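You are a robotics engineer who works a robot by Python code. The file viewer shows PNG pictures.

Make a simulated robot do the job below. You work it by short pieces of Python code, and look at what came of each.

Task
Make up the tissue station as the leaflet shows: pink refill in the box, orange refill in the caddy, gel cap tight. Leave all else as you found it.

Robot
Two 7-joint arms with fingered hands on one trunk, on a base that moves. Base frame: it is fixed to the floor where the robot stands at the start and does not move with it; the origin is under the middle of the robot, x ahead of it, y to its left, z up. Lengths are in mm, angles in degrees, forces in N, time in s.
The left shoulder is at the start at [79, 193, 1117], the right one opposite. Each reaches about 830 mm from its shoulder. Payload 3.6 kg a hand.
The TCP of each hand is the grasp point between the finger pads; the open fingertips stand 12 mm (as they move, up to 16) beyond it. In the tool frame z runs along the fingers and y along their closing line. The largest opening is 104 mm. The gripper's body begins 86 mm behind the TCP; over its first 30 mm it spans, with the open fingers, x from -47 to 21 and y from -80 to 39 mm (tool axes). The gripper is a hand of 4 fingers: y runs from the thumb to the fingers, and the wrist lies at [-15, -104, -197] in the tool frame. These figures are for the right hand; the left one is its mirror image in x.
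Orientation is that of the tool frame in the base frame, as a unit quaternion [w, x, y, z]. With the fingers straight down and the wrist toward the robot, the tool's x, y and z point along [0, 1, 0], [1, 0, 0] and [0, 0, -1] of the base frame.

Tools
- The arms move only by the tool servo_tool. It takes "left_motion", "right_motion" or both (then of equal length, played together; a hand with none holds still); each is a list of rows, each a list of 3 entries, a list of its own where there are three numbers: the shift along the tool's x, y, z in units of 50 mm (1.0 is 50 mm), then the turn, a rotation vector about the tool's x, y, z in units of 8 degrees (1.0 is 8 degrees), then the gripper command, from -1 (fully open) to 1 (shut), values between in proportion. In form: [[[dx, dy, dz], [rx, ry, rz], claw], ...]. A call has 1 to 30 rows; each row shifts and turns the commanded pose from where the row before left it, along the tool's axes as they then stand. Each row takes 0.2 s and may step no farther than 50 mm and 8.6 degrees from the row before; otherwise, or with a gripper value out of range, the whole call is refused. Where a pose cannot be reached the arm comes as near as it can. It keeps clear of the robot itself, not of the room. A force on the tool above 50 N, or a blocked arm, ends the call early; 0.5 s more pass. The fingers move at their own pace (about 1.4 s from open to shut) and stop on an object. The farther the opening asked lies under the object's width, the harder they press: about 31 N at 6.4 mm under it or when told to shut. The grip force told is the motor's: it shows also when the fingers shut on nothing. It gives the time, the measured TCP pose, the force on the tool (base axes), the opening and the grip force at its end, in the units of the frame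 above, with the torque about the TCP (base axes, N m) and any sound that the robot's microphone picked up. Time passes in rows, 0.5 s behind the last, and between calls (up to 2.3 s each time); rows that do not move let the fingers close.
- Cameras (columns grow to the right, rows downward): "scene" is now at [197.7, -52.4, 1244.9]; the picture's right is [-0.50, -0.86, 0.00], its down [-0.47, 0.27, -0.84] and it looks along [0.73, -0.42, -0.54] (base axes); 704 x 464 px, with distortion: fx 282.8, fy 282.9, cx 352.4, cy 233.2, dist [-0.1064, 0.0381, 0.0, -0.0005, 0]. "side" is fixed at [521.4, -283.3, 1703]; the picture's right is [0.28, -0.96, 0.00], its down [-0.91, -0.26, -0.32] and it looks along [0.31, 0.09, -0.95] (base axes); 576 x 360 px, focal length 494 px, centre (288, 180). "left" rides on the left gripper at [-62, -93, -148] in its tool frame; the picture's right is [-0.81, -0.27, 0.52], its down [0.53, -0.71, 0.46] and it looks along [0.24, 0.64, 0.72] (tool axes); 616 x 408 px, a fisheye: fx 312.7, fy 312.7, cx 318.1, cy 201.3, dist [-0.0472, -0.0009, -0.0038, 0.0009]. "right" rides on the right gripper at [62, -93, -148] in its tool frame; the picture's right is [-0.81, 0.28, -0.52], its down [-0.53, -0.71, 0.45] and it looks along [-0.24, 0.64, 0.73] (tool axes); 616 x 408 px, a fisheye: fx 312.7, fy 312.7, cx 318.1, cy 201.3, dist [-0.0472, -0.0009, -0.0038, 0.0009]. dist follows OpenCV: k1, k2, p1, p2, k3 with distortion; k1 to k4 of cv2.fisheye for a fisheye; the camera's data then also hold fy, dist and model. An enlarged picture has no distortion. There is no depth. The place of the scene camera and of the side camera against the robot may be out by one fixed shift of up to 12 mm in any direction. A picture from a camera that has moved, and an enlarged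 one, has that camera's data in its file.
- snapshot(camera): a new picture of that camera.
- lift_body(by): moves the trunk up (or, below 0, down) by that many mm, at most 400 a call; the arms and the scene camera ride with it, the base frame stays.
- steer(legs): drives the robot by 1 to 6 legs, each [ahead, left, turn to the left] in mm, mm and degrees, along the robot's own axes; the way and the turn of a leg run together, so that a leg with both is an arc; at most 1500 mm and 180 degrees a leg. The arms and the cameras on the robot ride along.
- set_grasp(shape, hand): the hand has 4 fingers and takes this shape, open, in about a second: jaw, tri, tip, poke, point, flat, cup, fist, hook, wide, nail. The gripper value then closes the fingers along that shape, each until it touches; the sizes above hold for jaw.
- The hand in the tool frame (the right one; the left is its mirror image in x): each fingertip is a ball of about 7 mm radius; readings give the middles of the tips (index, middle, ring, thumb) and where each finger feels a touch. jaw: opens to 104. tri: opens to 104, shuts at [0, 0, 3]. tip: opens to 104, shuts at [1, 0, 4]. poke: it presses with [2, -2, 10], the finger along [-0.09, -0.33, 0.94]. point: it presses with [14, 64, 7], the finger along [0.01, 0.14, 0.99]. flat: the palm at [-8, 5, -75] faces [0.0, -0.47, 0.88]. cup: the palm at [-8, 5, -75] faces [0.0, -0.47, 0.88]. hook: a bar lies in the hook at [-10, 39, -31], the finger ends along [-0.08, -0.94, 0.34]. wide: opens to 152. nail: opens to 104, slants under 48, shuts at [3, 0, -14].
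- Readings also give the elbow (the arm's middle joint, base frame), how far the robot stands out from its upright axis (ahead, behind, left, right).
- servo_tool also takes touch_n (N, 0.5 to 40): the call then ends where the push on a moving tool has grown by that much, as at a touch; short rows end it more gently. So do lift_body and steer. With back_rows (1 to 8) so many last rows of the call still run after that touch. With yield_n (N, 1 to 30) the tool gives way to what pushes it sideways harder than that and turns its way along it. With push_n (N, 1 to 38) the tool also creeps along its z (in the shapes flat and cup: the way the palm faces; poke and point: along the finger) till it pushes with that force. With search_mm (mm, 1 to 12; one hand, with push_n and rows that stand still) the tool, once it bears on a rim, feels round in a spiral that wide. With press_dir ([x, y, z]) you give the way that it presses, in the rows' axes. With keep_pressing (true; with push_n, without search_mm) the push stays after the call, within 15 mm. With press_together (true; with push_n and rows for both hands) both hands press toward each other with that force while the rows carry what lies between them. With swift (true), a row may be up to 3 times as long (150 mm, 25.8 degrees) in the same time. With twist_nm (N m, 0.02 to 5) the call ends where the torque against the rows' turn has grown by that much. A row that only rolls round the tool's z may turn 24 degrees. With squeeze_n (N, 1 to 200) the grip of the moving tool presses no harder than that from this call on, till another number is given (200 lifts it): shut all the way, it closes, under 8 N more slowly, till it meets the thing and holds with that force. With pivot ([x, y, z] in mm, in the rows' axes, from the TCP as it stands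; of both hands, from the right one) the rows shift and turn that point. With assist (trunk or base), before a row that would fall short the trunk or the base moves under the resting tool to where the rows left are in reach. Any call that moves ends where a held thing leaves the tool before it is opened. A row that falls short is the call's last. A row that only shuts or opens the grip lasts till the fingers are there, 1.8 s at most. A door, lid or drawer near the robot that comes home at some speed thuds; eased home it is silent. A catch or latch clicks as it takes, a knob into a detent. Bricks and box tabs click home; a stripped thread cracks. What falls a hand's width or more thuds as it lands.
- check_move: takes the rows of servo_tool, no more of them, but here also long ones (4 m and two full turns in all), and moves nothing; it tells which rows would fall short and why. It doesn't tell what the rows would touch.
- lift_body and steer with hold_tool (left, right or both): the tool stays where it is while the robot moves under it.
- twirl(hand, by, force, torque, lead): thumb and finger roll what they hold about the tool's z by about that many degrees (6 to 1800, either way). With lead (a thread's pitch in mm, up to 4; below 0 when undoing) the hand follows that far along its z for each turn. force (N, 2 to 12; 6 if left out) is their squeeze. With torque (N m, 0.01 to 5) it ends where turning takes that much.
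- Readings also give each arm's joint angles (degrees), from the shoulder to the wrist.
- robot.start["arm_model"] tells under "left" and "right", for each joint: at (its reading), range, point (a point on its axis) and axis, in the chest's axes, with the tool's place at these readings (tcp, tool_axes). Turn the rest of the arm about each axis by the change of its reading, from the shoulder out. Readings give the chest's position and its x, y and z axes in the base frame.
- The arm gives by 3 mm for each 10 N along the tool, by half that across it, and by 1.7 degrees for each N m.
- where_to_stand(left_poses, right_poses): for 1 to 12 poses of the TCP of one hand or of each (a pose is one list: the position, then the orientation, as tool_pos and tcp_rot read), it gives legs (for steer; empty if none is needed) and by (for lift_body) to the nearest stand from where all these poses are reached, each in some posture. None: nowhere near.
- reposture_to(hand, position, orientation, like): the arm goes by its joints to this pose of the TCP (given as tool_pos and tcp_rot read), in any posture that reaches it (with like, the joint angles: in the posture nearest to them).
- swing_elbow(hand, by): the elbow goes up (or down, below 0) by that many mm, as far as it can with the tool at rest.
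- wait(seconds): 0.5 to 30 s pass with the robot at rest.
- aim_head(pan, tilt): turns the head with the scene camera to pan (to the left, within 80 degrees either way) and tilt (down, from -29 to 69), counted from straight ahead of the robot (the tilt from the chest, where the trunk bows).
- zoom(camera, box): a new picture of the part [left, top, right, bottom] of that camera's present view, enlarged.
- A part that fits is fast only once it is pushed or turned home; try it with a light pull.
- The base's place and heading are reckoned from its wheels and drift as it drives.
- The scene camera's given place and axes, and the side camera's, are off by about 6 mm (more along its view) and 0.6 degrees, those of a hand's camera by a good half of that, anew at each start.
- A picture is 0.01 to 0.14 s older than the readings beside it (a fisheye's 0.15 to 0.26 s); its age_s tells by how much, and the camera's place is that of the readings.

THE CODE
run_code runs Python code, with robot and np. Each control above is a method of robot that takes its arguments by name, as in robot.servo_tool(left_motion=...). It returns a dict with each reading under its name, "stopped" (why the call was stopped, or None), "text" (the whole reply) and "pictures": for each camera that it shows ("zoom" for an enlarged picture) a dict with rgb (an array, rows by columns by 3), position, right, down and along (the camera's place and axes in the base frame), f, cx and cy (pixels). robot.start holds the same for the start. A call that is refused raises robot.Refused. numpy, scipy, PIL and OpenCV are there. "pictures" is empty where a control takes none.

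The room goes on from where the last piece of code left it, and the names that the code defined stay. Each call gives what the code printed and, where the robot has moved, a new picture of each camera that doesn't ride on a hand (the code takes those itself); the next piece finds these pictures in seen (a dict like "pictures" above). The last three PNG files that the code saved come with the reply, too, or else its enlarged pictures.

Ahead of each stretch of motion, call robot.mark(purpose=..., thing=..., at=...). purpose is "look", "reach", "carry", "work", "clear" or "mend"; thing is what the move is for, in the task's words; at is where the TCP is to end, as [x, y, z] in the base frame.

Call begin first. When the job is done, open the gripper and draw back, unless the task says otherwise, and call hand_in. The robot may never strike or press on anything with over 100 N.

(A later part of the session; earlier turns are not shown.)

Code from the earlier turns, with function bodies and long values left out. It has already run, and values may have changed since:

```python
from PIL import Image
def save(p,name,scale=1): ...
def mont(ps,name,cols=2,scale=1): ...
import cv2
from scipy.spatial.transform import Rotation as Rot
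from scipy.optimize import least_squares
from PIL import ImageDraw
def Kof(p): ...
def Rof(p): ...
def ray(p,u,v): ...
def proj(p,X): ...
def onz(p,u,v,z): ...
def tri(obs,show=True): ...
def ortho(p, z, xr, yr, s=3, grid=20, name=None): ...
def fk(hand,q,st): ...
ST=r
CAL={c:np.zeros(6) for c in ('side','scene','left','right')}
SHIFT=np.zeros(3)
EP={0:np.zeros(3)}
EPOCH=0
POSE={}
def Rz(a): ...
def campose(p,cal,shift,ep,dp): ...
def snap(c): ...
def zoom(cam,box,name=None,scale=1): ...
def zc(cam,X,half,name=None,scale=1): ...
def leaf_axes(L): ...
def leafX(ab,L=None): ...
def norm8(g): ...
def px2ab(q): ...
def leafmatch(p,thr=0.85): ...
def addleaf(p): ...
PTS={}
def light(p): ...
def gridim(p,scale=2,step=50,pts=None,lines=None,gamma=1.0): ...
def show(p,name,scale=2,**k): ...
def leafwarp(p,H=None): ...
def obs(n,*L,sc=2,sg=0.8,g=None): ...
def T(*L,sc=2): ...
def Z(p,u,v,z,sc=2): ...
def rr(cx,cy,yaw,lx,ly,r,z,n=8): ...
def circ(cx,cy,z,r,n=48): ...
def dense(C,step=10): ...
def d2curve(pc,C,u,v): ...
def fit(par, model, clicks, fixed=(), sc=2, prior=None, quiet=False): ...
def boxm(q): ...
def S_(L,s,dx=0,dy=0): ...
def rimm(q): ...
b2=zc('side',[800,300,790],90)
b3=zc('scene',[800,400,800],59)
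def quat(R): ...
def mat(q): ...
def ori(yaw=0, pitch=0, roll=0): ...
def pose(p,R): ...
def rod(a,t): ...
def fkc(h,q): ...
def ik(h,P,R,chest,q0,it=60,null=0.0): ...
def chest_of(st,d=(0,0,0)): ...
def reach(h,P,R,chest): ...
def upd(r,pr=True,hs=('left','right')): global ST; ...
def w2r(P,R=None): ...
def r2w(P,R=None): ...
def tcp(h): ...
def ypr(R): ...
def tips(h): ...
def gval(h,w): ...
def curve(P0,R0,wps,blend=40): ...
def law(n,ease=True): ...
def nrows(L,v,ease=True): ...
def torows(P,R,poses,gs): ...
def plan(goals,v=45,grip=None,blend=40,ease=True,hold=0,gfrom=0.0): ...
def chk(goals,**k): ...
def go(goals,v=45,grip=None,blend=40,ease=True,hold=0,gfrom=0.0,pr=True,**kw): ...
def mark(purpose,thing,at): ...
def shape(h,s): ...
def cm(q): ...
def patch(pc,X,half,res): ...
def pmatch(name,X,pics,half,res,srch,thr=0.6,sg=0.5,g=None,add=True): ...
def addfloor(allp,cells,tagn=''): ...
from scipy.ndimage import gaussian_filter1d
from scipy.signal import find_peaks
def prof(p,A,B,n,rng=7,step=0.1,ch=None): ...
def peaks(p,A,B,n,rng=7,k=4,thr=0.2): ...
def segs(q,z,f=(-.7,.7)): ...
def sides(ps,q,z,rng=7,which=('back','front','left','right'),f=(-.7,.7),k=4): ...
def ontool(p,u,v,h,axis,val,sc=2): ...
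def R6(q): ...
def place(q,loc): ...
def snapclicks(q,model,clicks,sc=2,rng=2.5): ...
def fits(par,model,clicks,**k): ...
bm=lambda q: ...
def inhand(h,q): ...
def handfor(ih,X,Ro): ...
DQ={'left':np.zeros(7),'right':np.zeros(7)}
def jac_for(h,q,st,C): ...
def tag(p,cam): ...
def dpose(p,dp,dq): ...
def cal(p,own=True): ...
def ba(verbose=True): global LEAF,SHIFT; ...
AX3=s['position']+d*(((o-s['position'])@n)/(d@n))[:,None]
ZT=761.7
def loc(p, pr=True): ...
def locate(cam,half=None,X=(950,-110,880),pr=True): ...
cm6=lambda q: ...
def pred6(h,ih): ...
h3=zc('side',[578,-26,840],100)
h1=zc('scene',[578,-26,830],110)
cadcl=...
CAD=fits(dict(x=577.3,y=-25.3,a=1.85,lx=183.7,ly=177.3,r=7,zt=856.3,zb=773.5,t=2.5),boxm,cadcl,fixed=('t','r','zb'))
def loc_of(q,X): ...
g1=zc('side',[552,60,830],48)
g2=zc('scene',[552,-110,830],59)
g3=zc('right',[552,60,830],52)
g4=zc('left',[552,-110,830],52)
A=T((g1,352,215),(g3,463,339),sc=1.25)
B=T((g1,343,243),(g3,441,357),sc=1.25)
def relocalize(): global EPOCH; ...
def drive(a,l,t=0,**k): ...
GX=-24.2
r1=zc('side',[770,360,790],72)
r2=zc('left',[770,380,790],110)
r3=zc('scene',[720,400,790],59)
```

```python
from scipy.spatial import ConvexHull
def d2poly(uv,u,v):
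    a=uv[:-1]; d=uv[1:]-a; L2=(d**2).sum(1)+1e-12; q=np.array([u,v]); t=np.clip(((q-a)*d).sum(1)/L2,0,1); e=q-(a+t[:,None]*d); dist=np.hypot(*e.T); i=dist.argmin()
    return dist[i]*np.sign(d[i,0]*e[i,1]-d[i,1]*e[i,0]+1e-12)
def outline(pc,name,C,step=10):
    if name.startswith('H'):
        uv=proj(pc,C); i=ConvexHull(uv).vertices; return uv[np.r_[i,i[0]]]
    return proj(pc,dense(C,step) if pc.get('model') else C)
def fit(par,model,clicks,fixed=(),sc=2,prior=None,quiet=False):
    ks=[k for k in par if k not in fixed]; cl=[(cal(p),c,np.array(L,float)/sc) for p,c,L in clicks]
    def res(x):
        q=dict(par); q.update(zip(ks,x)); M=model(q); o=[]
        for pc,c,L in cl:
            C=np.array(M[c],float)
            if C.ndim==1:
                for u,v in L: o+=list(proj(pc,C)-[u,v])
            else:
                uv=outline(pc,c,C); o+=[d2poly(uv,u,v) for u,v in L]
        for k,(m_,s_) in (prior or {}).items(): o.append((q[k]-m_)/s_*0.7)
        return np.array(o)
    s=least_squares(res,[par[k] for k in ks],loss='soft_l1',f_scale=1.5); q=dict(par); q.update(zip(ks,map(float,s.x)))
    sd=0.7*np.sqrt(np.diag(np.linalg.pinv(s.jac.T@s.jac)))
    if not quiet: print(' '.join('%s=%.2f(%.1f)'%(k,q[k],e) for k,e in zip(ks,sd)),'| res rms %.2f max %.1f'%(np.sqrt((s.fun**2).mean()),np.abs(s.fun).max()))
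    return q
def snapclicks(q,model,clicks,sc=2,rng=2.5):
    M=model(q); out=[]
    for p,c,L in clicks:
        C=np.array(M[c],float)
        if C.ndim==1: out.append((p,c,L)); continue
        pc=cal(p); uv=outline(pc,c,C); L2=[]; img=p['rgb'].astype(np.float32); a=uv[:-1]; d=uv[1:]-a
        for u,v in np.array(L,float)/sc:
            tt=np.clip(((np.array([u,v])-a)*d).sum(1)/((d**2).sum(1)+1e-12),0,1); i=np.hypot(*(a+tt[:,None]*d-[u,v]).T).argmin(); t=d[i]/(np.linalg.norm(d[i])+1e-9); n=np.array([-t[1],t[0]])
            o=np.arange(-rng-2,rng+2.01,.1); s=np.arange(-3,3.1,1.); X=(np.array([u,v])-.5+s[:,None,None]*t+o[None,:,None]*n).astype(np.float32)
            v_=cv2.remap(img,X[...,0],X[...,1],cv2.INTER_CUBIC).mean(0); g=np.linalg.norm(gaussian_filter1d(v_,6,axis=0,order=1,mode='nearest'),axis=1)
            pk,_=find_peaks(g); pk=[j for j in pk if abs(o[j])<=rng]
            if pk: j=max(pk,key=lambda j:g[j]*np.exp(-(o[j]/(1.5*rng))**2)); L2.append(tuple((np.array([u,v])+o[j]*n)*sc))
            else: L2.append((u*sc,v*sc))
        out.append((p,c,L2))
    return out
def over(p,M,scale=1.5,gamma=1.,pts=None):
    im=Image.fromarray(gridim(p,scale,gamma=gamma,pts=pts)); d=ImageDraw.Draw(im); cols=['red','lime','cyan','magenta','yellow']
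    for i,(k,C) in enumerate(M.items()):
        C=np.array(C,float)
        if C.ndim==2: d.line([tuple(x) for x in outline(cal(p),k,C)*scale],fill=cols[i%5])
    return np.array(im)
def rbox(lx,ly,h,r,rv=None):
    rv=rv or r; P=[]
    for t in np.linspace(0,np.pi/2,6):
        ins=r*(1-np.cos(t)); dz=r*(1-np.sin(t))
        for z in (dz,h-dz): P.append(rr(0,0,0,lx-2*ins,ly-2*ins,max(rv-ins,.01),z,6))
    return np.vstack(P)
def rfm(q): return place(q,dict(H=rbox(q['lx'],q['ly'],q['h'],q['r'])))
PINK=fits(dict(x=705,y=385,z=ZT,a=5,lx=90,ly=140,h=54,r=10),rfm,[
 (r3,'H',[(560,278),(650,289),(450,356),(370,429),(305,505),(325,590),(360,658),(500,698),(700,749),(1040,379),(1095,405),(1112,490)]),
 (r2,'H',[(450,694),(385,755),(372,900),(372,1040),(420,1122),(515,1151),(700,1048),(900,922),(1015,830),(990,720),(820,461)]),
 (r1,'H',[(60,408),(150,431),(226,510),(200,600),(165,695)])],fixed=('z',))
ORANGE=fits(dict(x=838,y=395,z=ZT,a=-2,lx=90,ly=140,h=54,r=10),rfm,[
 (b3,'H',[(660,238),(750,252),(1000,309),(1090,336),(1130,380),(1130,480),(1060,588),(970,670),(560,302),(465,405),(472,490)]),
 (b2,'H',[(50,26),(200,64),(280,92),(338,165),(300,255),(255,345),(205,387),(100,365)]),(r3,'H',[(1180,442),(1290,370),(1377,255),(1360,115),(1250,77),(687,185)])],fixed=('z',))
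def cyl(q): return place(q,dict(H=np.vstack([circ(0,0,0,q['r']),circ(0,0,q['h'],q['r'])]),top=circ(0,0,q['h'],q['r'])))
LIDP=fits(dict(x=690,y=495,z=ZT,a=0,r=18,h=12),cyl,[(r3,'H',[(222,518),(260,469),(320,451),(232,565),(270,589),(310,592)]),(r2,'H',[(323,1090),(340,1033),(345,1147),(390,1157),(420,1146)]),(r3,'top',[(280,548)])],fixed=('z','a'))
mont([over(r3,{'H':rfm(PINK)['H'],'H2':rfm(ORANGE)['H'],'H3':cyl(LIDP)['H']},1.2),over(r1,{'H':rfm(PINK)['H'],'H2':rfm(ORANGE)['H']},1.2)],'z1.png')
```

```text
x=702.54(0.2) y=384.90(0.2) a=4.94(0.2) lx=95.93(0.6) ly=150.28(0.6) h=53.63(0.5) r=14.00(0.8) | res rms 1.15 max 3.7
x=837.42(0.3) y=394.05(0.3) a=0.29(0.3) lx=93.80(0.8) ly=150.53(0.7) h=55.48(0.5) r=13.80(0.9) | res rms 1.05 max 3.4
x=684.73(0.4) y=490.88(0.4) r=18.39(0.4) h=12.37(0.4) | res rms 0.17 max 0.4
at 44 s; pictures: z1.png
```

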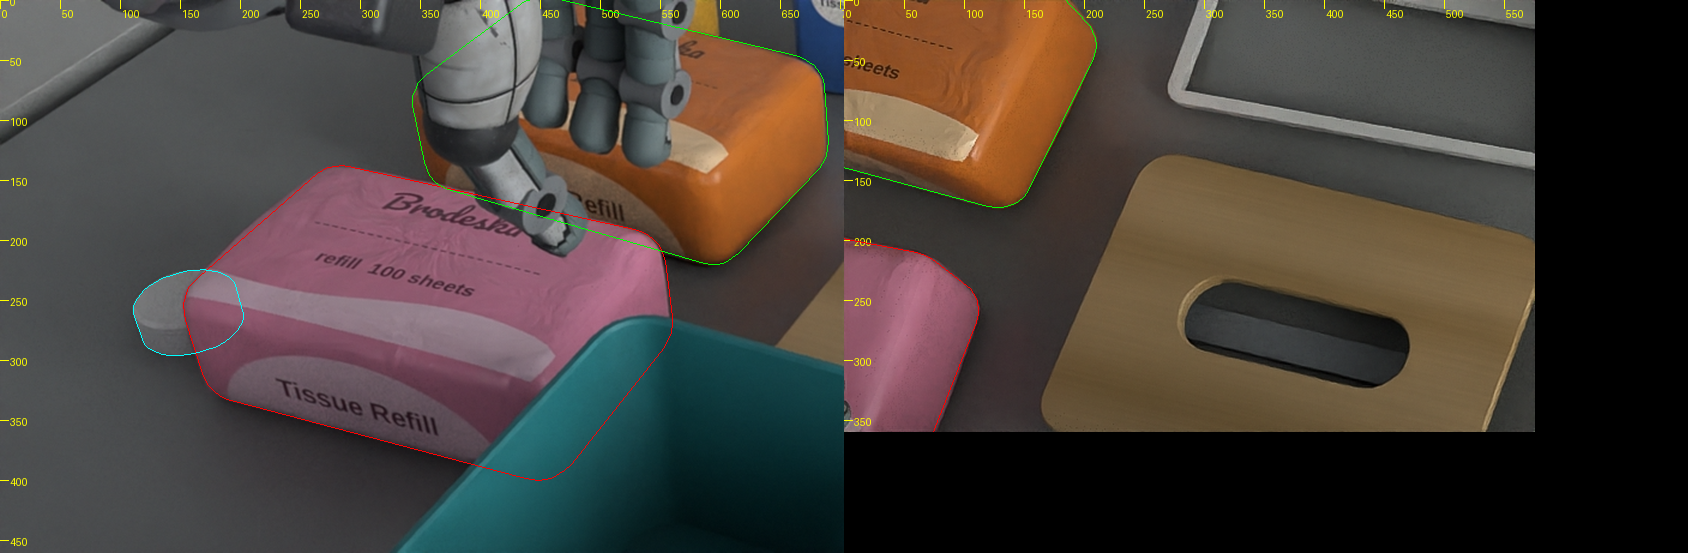

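```python
def rq(h,P,R,seed):
    p,r_=w2r(P,R); return ik(h,p,r_,chest_of(ST),seed,60,0.0)
Pr=[715,-235,955]; Rr=ori(5,10)
qt,ok,pts=rq('right',Pr,Rr,[95,50,-65,95,45,-60,45]); print(ok,qt,pts[3])
q0=np.array(ST['right_joint angles'])
for t in np.linspace(0,1,9):
    p,R_,pts=fk('right',q0+(qt-q0)*t,ST); print(p,'elbow',pts[3],'wrist',pts[5])
# how far a plain move gets
chk({'right':[(Pr,Rr),([830,-247,880],Rr),([830,-247,828],Rr)]})
```

```text
True [104.5  42.9 -63.6  99.9  45.4 -73.5  47.8] [ 387.2 -464.4 1056.2]
[ 569.9 -167.7  963.6] elbow [ 368.8 -483.6 1182.4] wrist [ 419.3 -204.4 1125. ]
[ 611.1 -311.1 1000. ] elbow [ 303.3 -526.1 1211.9] wrist [ 446.4 -282.6 1148.7]
[ 607.1 -437.8 1022.8] elbow [ 237.7 -558.4 1203.8] wrist [ 450.4 -365.8 1165.4]
[ 584.5 -522.1 1009.8] elbow [ 191.2 -577.8 1163.5] wrist [ 443.1 -435.3 1159.9]
[ 575.9 -548.4  967.2] elbow [ 177.5 -582.8 1105.7] wrist [ 444.5 -474.3 1132.4]
[ 597.3 -515.6  922.1] elbow [ 200.8 -572.7 1050.3] wrist [ 468.  -472.7 1099.6]
[ 640.5 -436.6  901.4] elbow [ 254.6 -548.2 1016.7] wrist [ 510.2 -429.7 1083.2]
[ 684.6 -334.2  915. ] elbow [ 323.3 -511.2 1017.6] wrist [ 553.5 -353.8 1095.3]
[ 714.4 -234.3  955. ] elbow [ 387.2 -464.4 1056.2] wrist [ 579.  -261.  1131.1]
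10 rows: right hand would fall short: row 8, 9 (row 8: joint 1, 2 at its end (1 is at the shoulder); short by 29.0 mm and 0.0 degrees; another posture of the arm reaches the last pose; with assist the robot looks for a place from which the rows are in reach)
right fingertips at the last pose, as now bent (base frame): [[847.0, -238.0, 827.0], [849.0, -255.0, 827.0], [849.0, -272.0, 831.0], [811.0, -247.0, 821.0]]
at 44 s; pictures: scene, side
```

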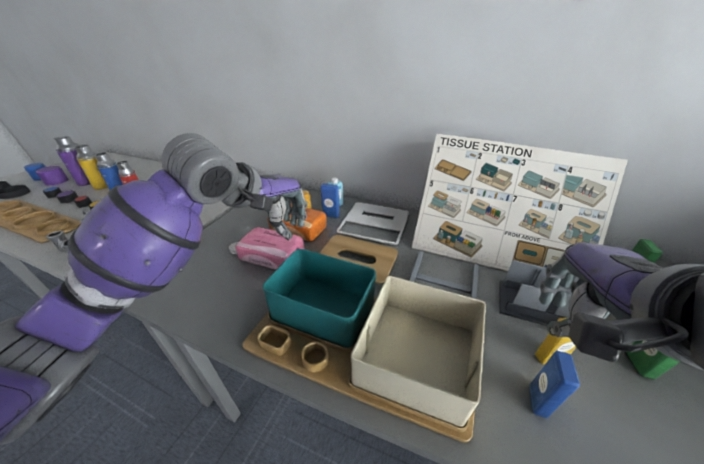

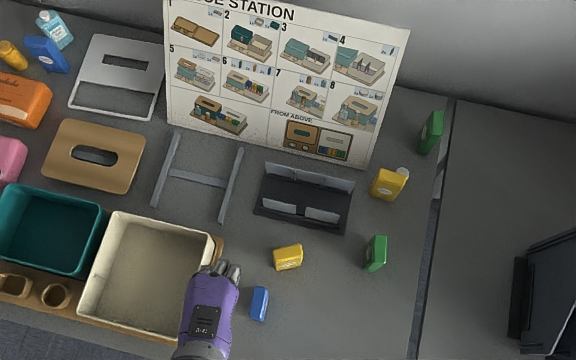

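```python
Pr=[715,-235,975]; qt,ok,pts=rq('right',Pr,Rr,[95,50,-65,95,45,-60,45])
def repos(h,P,R,like=None):
    p,r_=w2r(P,R); kw=dict(like=[float(x) for x in like]) if like is not None else {}
    return upd(robot.reposture_to(hand=h,position=[float(x) for x in p],orientation=quat(r_),**kw),hs=[h])
mark('reach','long divider',Pr)
try: repos('right',Pr,Rr,qt)
except robot.Refused as e: print('refused',e)
```

```text
right P [ 716.2 -235.   975.5] ypr [4.95, 9.98, -0.02] F [-0.1, -0.1, 0.0] M [0.0, -0.03, 0.01] w 22.3 g 0.1 q [105, 42, -60, 100, 46, -77, 46] el [392, -459, 1059]
at 49 s; pictures: scene, side
```

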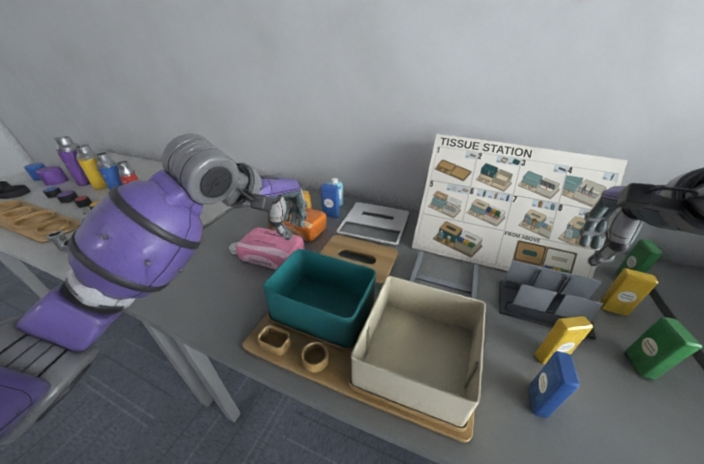

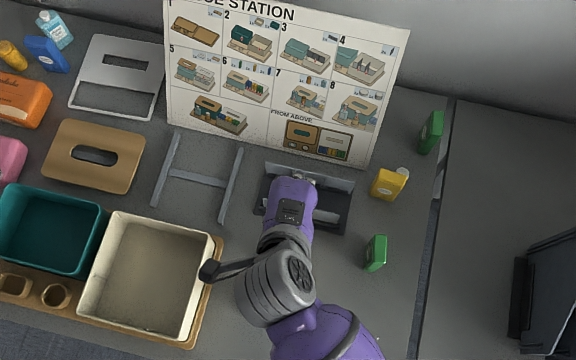

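```python
CORR={}
def rep_tcp(h): return r2w(ST[h+'_tool_pos'],mat(ST[h+'_tcp_rot']))
def tcp(h):
    P,R=rep_tcp(h); c=CORR.get(h)
    if c is not None and c[0]==(EPOCH,)+tuple(ST[h+'_tool_pos']): return c[1].copy(),c[2].copy()
    return P,R
def locate(cam,half=None,X=(950,-110,880),pr=True):
    p=zc(cam,X,half or (110 if cam!='scene' else 120)); ok=loc(p,pr)
    if ok and cam in DQ:
        R0_,C0=campose(p,np.zeros(6),SHIFT,EP[p['ep']],np.zeros(6)); R1,C1=campose(p,np.zeros(6),SHIFT,EP[p['ep']],dpose(p,POSE[p['key']],DQ))
        P,R=rep_tcp(cam); Q=R1.T@R0_; CORR[cam]=((EPOCH,)+tuple(ST[cam+'_tool_pos']),C1+Q@(P-C0),Q@R)
        if pr: print('   true - read',CORR[cam][1]-P,np.round(np.degrees(Rot.from_matrix(Q).as_rotvec()),2).tolist())
    return ok
LD=(PTS['ldL']+PTS['ldR'])/2; d=PTS['ldL']-PTS['ldR']; LDa=np.degrees(np.arctan2(-d[0],d[1])); print(LD,LDa,[PTS[k] for k in('s1L','s1R','s2L','s2R','ldLb')])
Rg=ori(LDa+3,10)
mark('reach','long divider',LD+[0,0,-9])
shape('right','tri')
go({'right':[(LD+[-8,0,60],Rg),(LD+[0,0,22],Rg)]},v=28,blend=30,grip={'right':gval('right',22)},hold=1)
print(ST['right_fingertips']); locate('right')
h2=zc('right',LD,110); h1=zc('scene',LD+[0,0,10],62)
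mont([gridim(h2,1.3,pts=tips('right')),gridim(h1,1.3,pts=tips('right'))],'z1.png')
```

```text
[ 835.6 -246.6  840.8] 2.0249011625451474 [array([ 762.7, -178.5,  841. ]), array([ 765.1, -240.1,  841. ]), array([ 768.3, -258.5,  841. ]), array([ 770.5, -320. ,  840.9]), array([ 831.1, -161.1,  768.7])]
tri 98.1 [[8.5, 56.5, 4.3], [-8.2, 59.7, 4.2], [-25.8, -7.2, -49.6], [-0.7, -59.2, 2.6]] None
  > right joints allow a turn about the tool's z of: [60.0, -40.0]
right P [ 835.  -246.6  863.1] ypr [4.94, 9.99, 0.14] F [-0.8, -0.9, -0.7] M [0.03, 0.01, 0.01] w 22.2 g 0.2 q [101, 24, -62, 56, 44, -52, 27] el [430, -372, 1025]
[[7.3, 18.4, 4.3], [-8.6, 18.0, 4.8], [-25.2, -7.1, -55.7], [-0.7, -19.8, 2.8]]
loc right 27 pts rms 0.08 [0.17, 0.2, -0.03, -0.65, -3.06, -2.03]
   true - read [0.1 3.2 4. ] [0.27, 0.01, 0.04]
at 52 s; pictures: scene, side, z1.png
```

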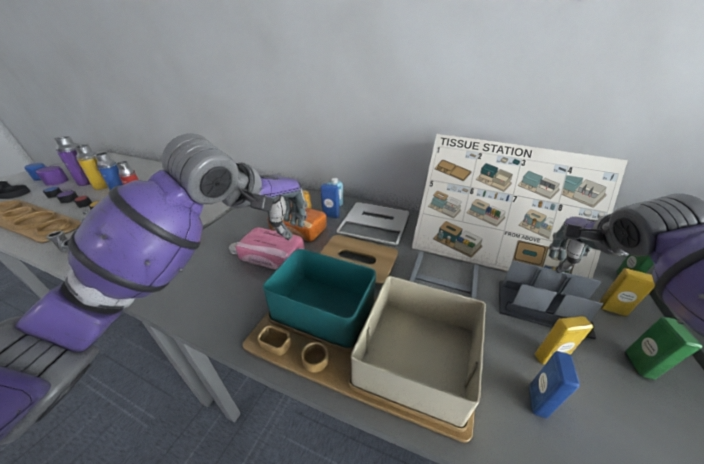

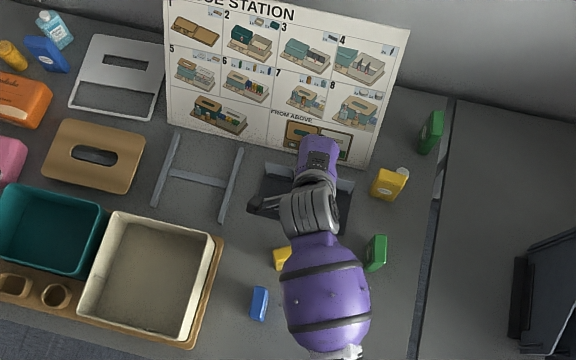

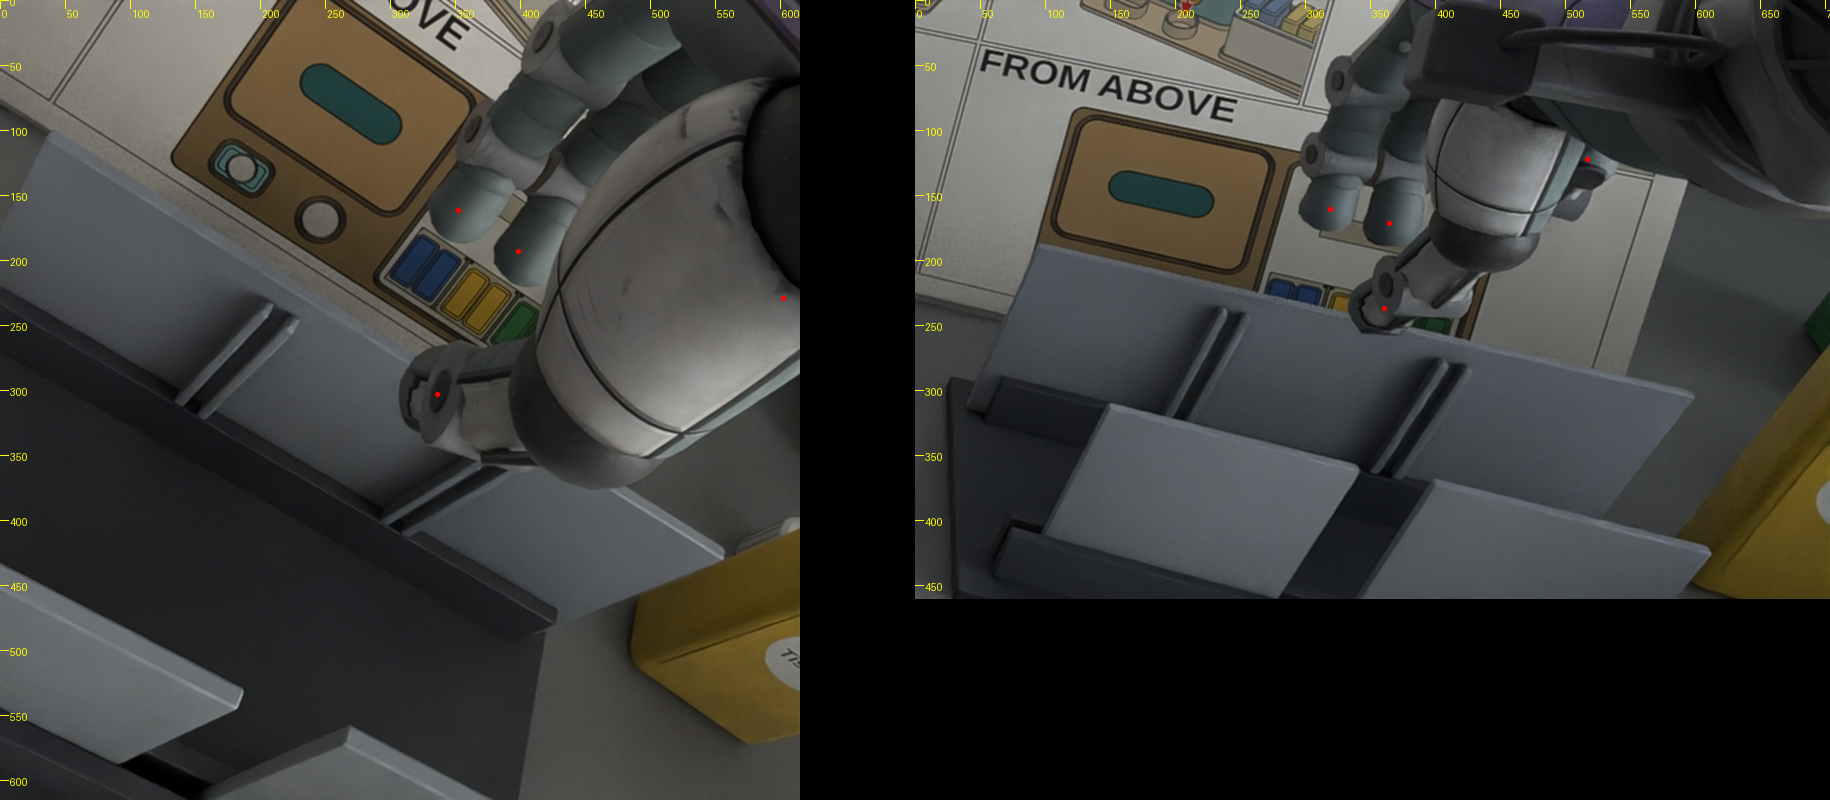

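```python
Rg=ori(LDa,8); Pg=np.array([LD[0]-0.5,LD[1]+0.5,832.5])
go({'right':[(Pg,Rg)]},v=14,pr=False)
go({'right':[(None,None)]},grip={'right':1.0},hold=2)
print(ST['right_fingertips'])
P,R=tcp('right')
mark('carry','long divider',P+[0,0,110])
go({'right':[(P+[0,0,30],None),(P+[-10,0,112],None)]},v=20,hold=2)
print(ST['right_fingertips']); locate('right')
P,R=tcp('right')
h2=zc('right',P+[0,0,-30],150); h1=zc('scene',P+[0,0,-30],70); h3=zc('side',P+[0,0,-30],70)
show(h2,'z1.png',gamma=.8); show(h1,'z2.png',gamma=.8); show(h3,'z3.png',gamma=.8)
```

```text
> right joints allow a turn about the tool's z of: [50.0, -30.0]
right P [ 834.3 -251.1  828.2] ypr [2.23, 8.1, -0.64] F [-0.2, 0.2, 0.0] M [-0.04, 0.0, 0.08] w 0.0 g 30.9 q [100, 22, -64, 52, 42, -50, 30] el [431, -364, 1019]
    right_mean force [-0.16, -0.13, 0.21]
    right_touch [[7.1, 1.8, 2.8], [-8.9, 0.9, 2.8], None, [0.1, -1.3, 3.1]]
[[6.9, 6.1, 2.6], [-10.1, 5.3, 4.7], [-25.7, -7.4, -61.3], [0.1, -5.8, 3.0]]
  > right joints allow a turn about the tool's z of: [60.0, -50.0]
right P [ 825.  -250.4  939.6] ypr [2.08, 8.1, -0.79] F [-0.3, -0.1, -0.7] M [0.02, 0.02, -0.02] w 0.0 g 31.5 q [108, 26, -62, 61, 46, -64, 30] el [437, -384, 1065]
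    right_mean force [-0.17, 0.32, 0.14]
    right_touch [[6.6, 1.7, 3.1], [-8.6, 0.7, 3.2], None, [0.1, -1.9, 3.7]]
[[6.9, 6.1, 2.6], [-9.0, 4.6, 4.3], [-26.2, -4.1, -65.8], [0.1, -5.8, 3.0]]
loc right 31 pts rms 0.08 [-0.02, -0.03, -0.02, -2.06, -1.47, -0.77]
   true - read [0.4 3.  2.1] [0.16, -0.27, 0.03]
at 57 s; pictures: scene, side, z1.png, z2.png, z3.png
```

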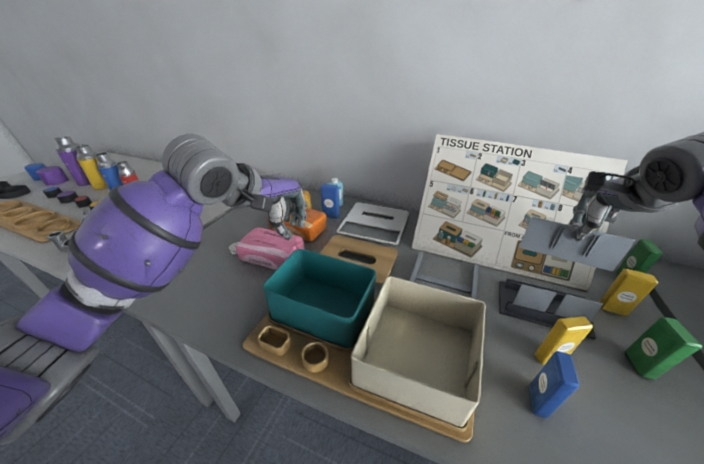

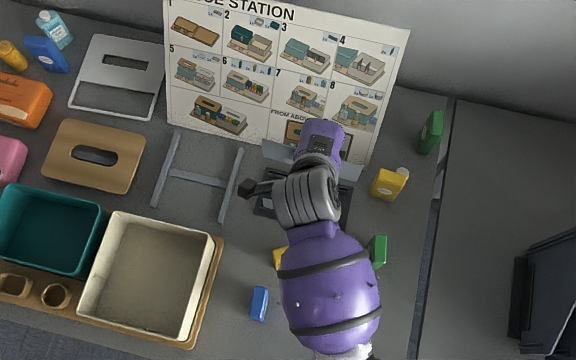

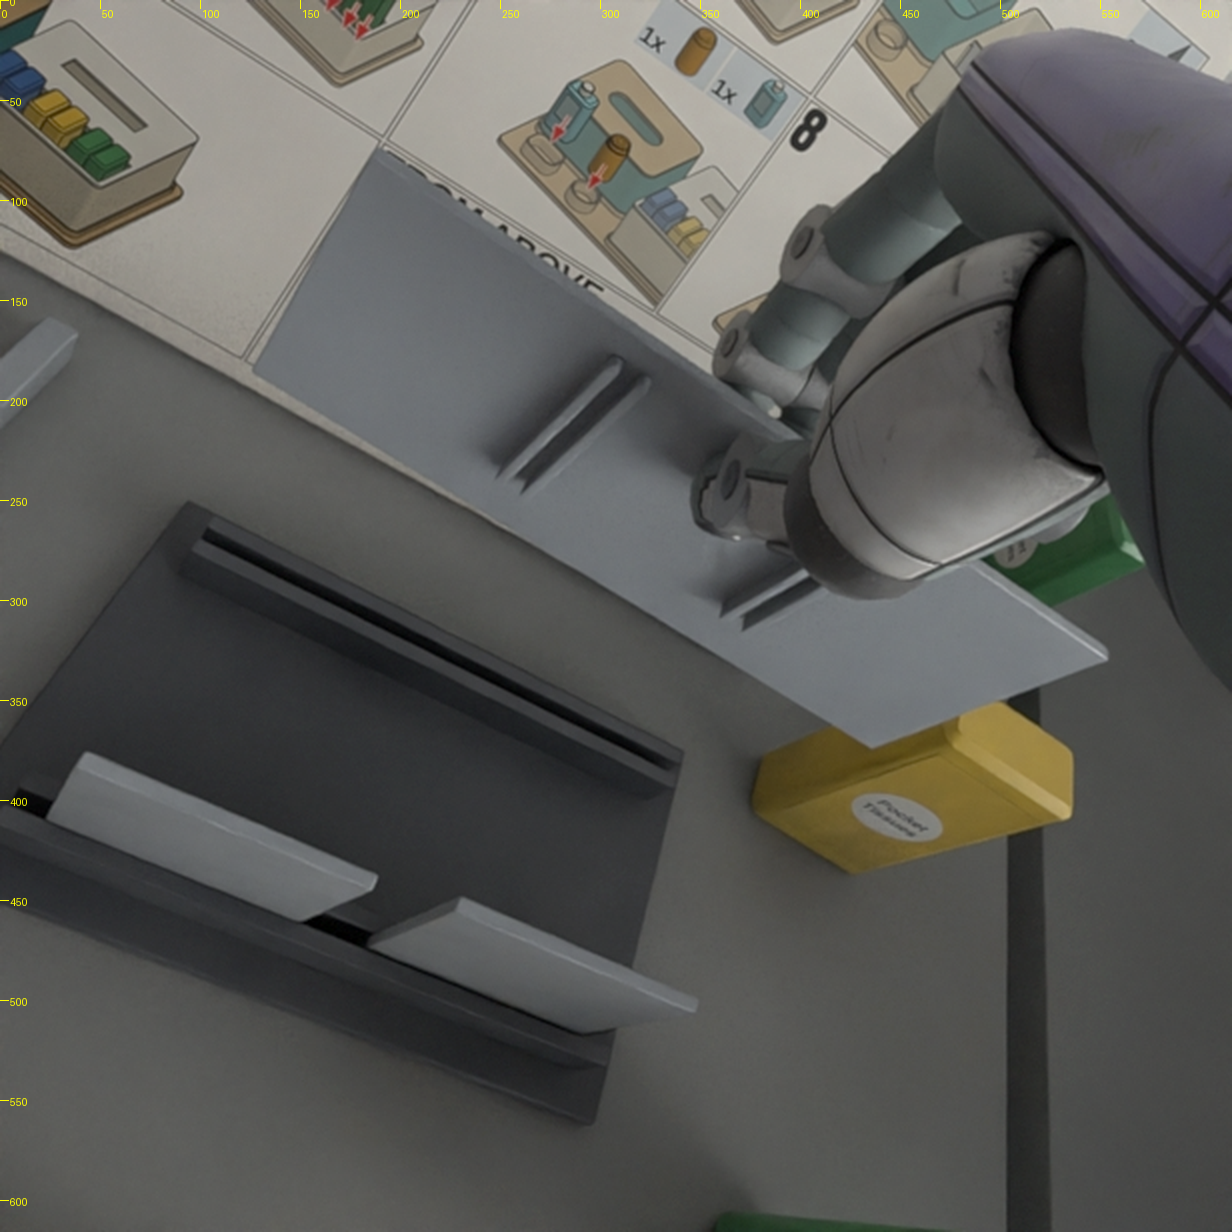

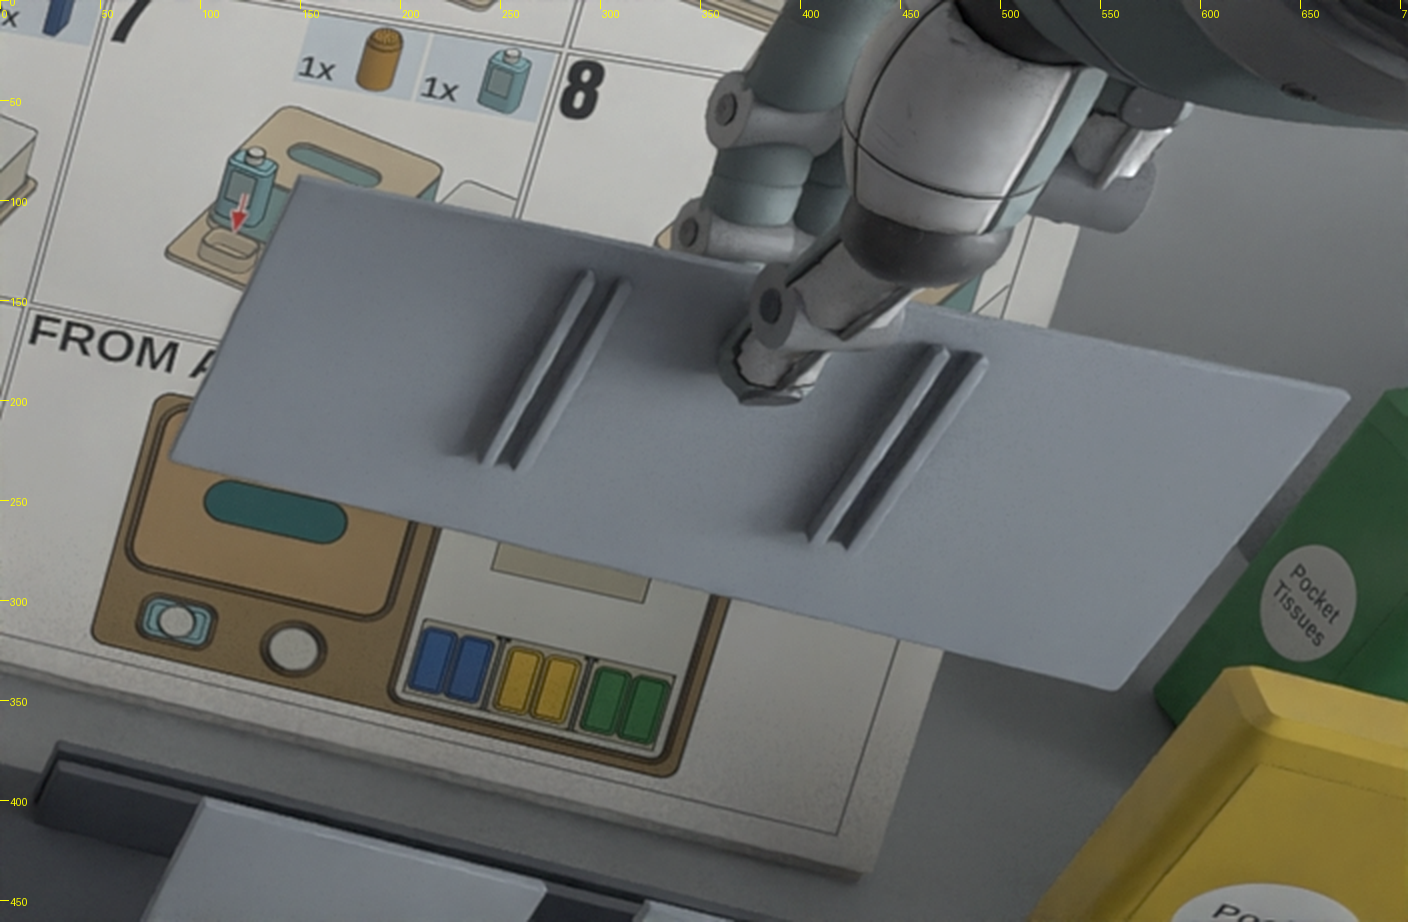

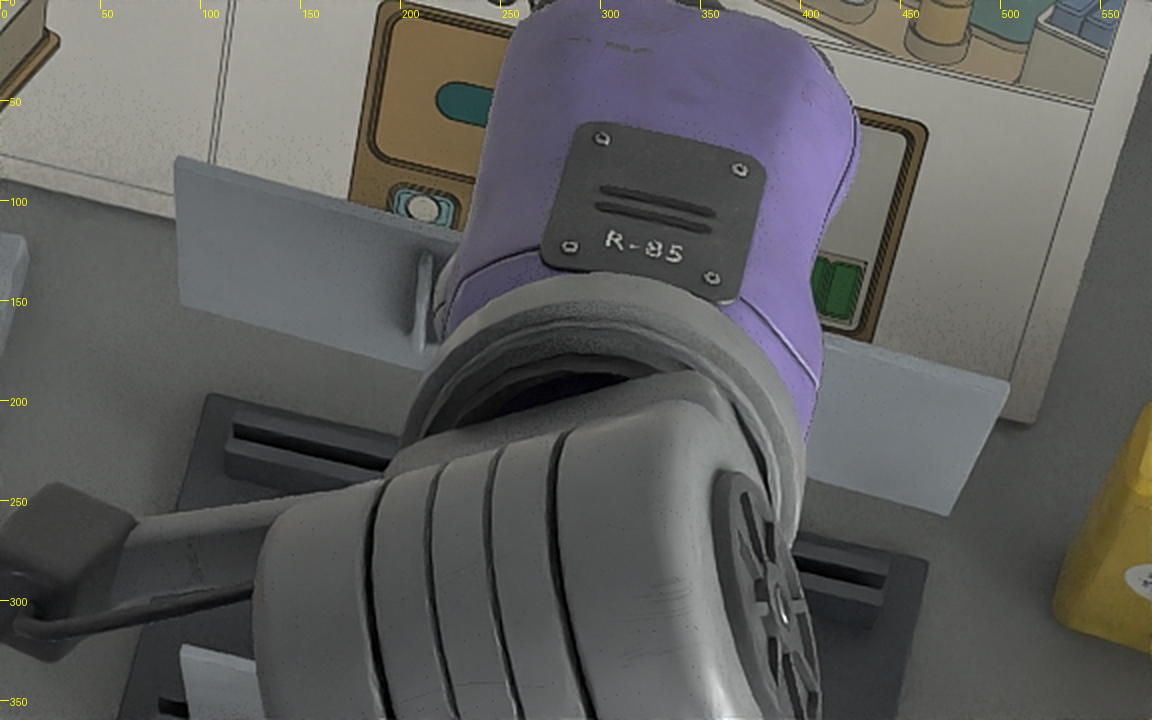

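```python
def plate(L,H,t=3.): return np.array([[x,y,z] for x in(-t/2,t/2) for y in(-L/2,L/2) for z in(0,H)])
pm=lambda q:place(q,dict(H=plate(q['L'],q['h'],q['t'])))
cl=[(h2,'H',[(340,209),(280,318),(300,396),(500,519),(700,644),(840,727),(930,725),(1070,672),(1040,605),(450,190),(650,327)]),
 (h1,'H',[(270,240),(200,396),(230,473),(600,571),(1000,665),(1170,622),(1290,470),(1250,371),(1000,319),(450,205)]),
 (h3,'H',[(177,200),(180,280),(230,318),(380,357),(250,176),(400,215),(900,357),(990,425),(965,480),(880,499)])]
D6=fits(dict(x=825,y=-247,z=878,a=0,b=0,c=0,L=170.9,h=72,t=3),pm,cl,fixed=('t',))
IH=inhand('right',D6); print(IH[0])
CW=lambda x,y,z: Rz(CAD['a'])@[x,y,0]+[CAD['x'],CAD['y'],z]
Pt,Rt=handfor(IH,CW(GX,0,862),Rz(CAD['a'])); print(Pt,ypr(Rt))
P,R=tcp('right'); G={'right':[((P+Pt)/2+[0,0,22],None),(Pt+[0,0,18],Rt),(Pt,Rt)]}
chk(G,v=35,blend=30); print(robot.check_move(**plan({'right':G['right']+[(Pt+[0,0,-86],Rt)]},v=45))['text'])
```

```text
x=826.80(0.2) y=-245.85(0.1) z=881.00(0.3) a=0.11(0.1) b=0.22(0.2) c=1.28(0.1) L=170.63(0.2) h=73.46(0.4) | res rms 0.63 max 1.9
[ 2.2 -7.4 60.3]
[551.3 -26.4 922.7] [4.25, 8.55, -1.94]
13 rows: every row is in reach
right fingertips at the last pose, as now bent (base frame): [[556.0, -21.0, 921.0], [556.0, -37.0, 921.0], [538.0, -53.0, 989.0], [544.0, -29.0, 921.0]]
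every row is in reach
right fingertips at the last pose, as now bent (base frame): [[555.0, -20.0, 836.0], [556.0, -37.0, 835.0], [538.0, -53.0, 903.0], [544.0, -28.0, 835.0]]
at 57 s; pictures: scene, side
```

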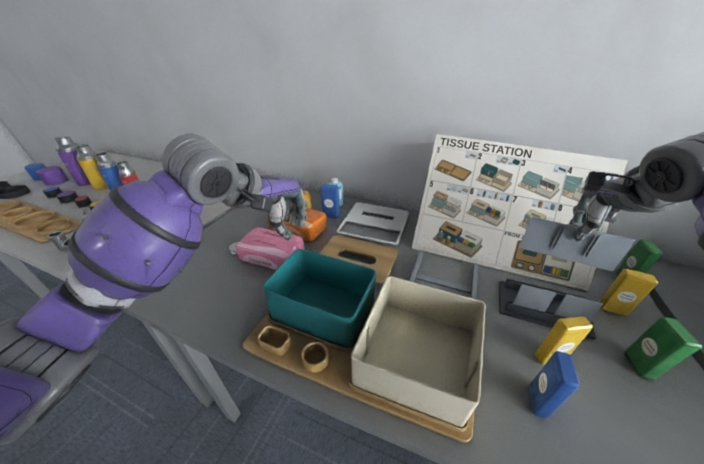

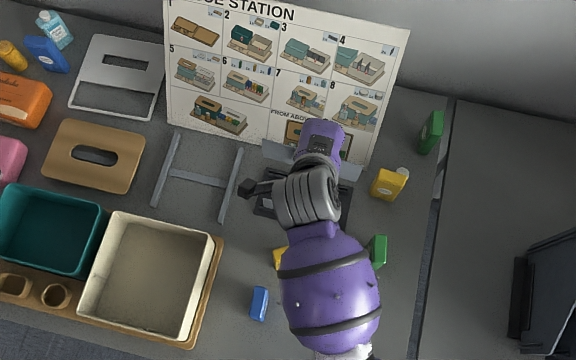

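```python
mark('carry','long divider',Pt)
go(G,v=35,blend=30,hold=2); locate('right')
D6.update(pred6('right',IH)); print({k:round(v,1) for k,v in D6.items()})
X=CW(GX,0,880); h2=zc('right',X,150); h1=zc('scene',X,100); h3=zc('side',X,80); h4=zc('left',X,110)
show(h2,'z1.png',gamma=.8); show(h1,'z2.png',gamma=.8); mont([gridim(h3,2,gamma=.8),gridim(h4,1,gamma=.8)],'z3.png',cols=1)
```

```text
> right joints allow a turn about the tool's z of: [90.0, -240.0]
right P [547.9 -29.4 922.1] ypr [4.08, 8.14, -1.5] F [1.5, -0.4, -0.9] M [0.01, -0.01, -0.01] w 0.0 g 31.5 q [104, 15, -76, 120, 32, -107, 83] el [445, -327, 1029]
    right_mean force [-0.34, 0.14, -0.75]
    right_touch [[8.1, 1.3, 2.5], [-9.1, 0.1, 3.0], None, [0.2, -3.5, 3.4]]
loc right 44 pts rms 0.09 [-0.03, -0.02, 0.09, -3.17, -1.6, -1.32]
   true - read [-0.7  4.   1.1] [0.11, -0.11, 0.15]
{'x': np.float64(548.5), 'y': np.float64(-24.7), 'z': np.float64(862.4), 'a': np.float64(2.1), 'b': np.float64(0.3), 'c': np.float64(0.5), 'L': 170.6, 'h': 73.5, 't': 3}
at 60 s; pictures: scene, side, z1.png, z2.png, z3.png
```

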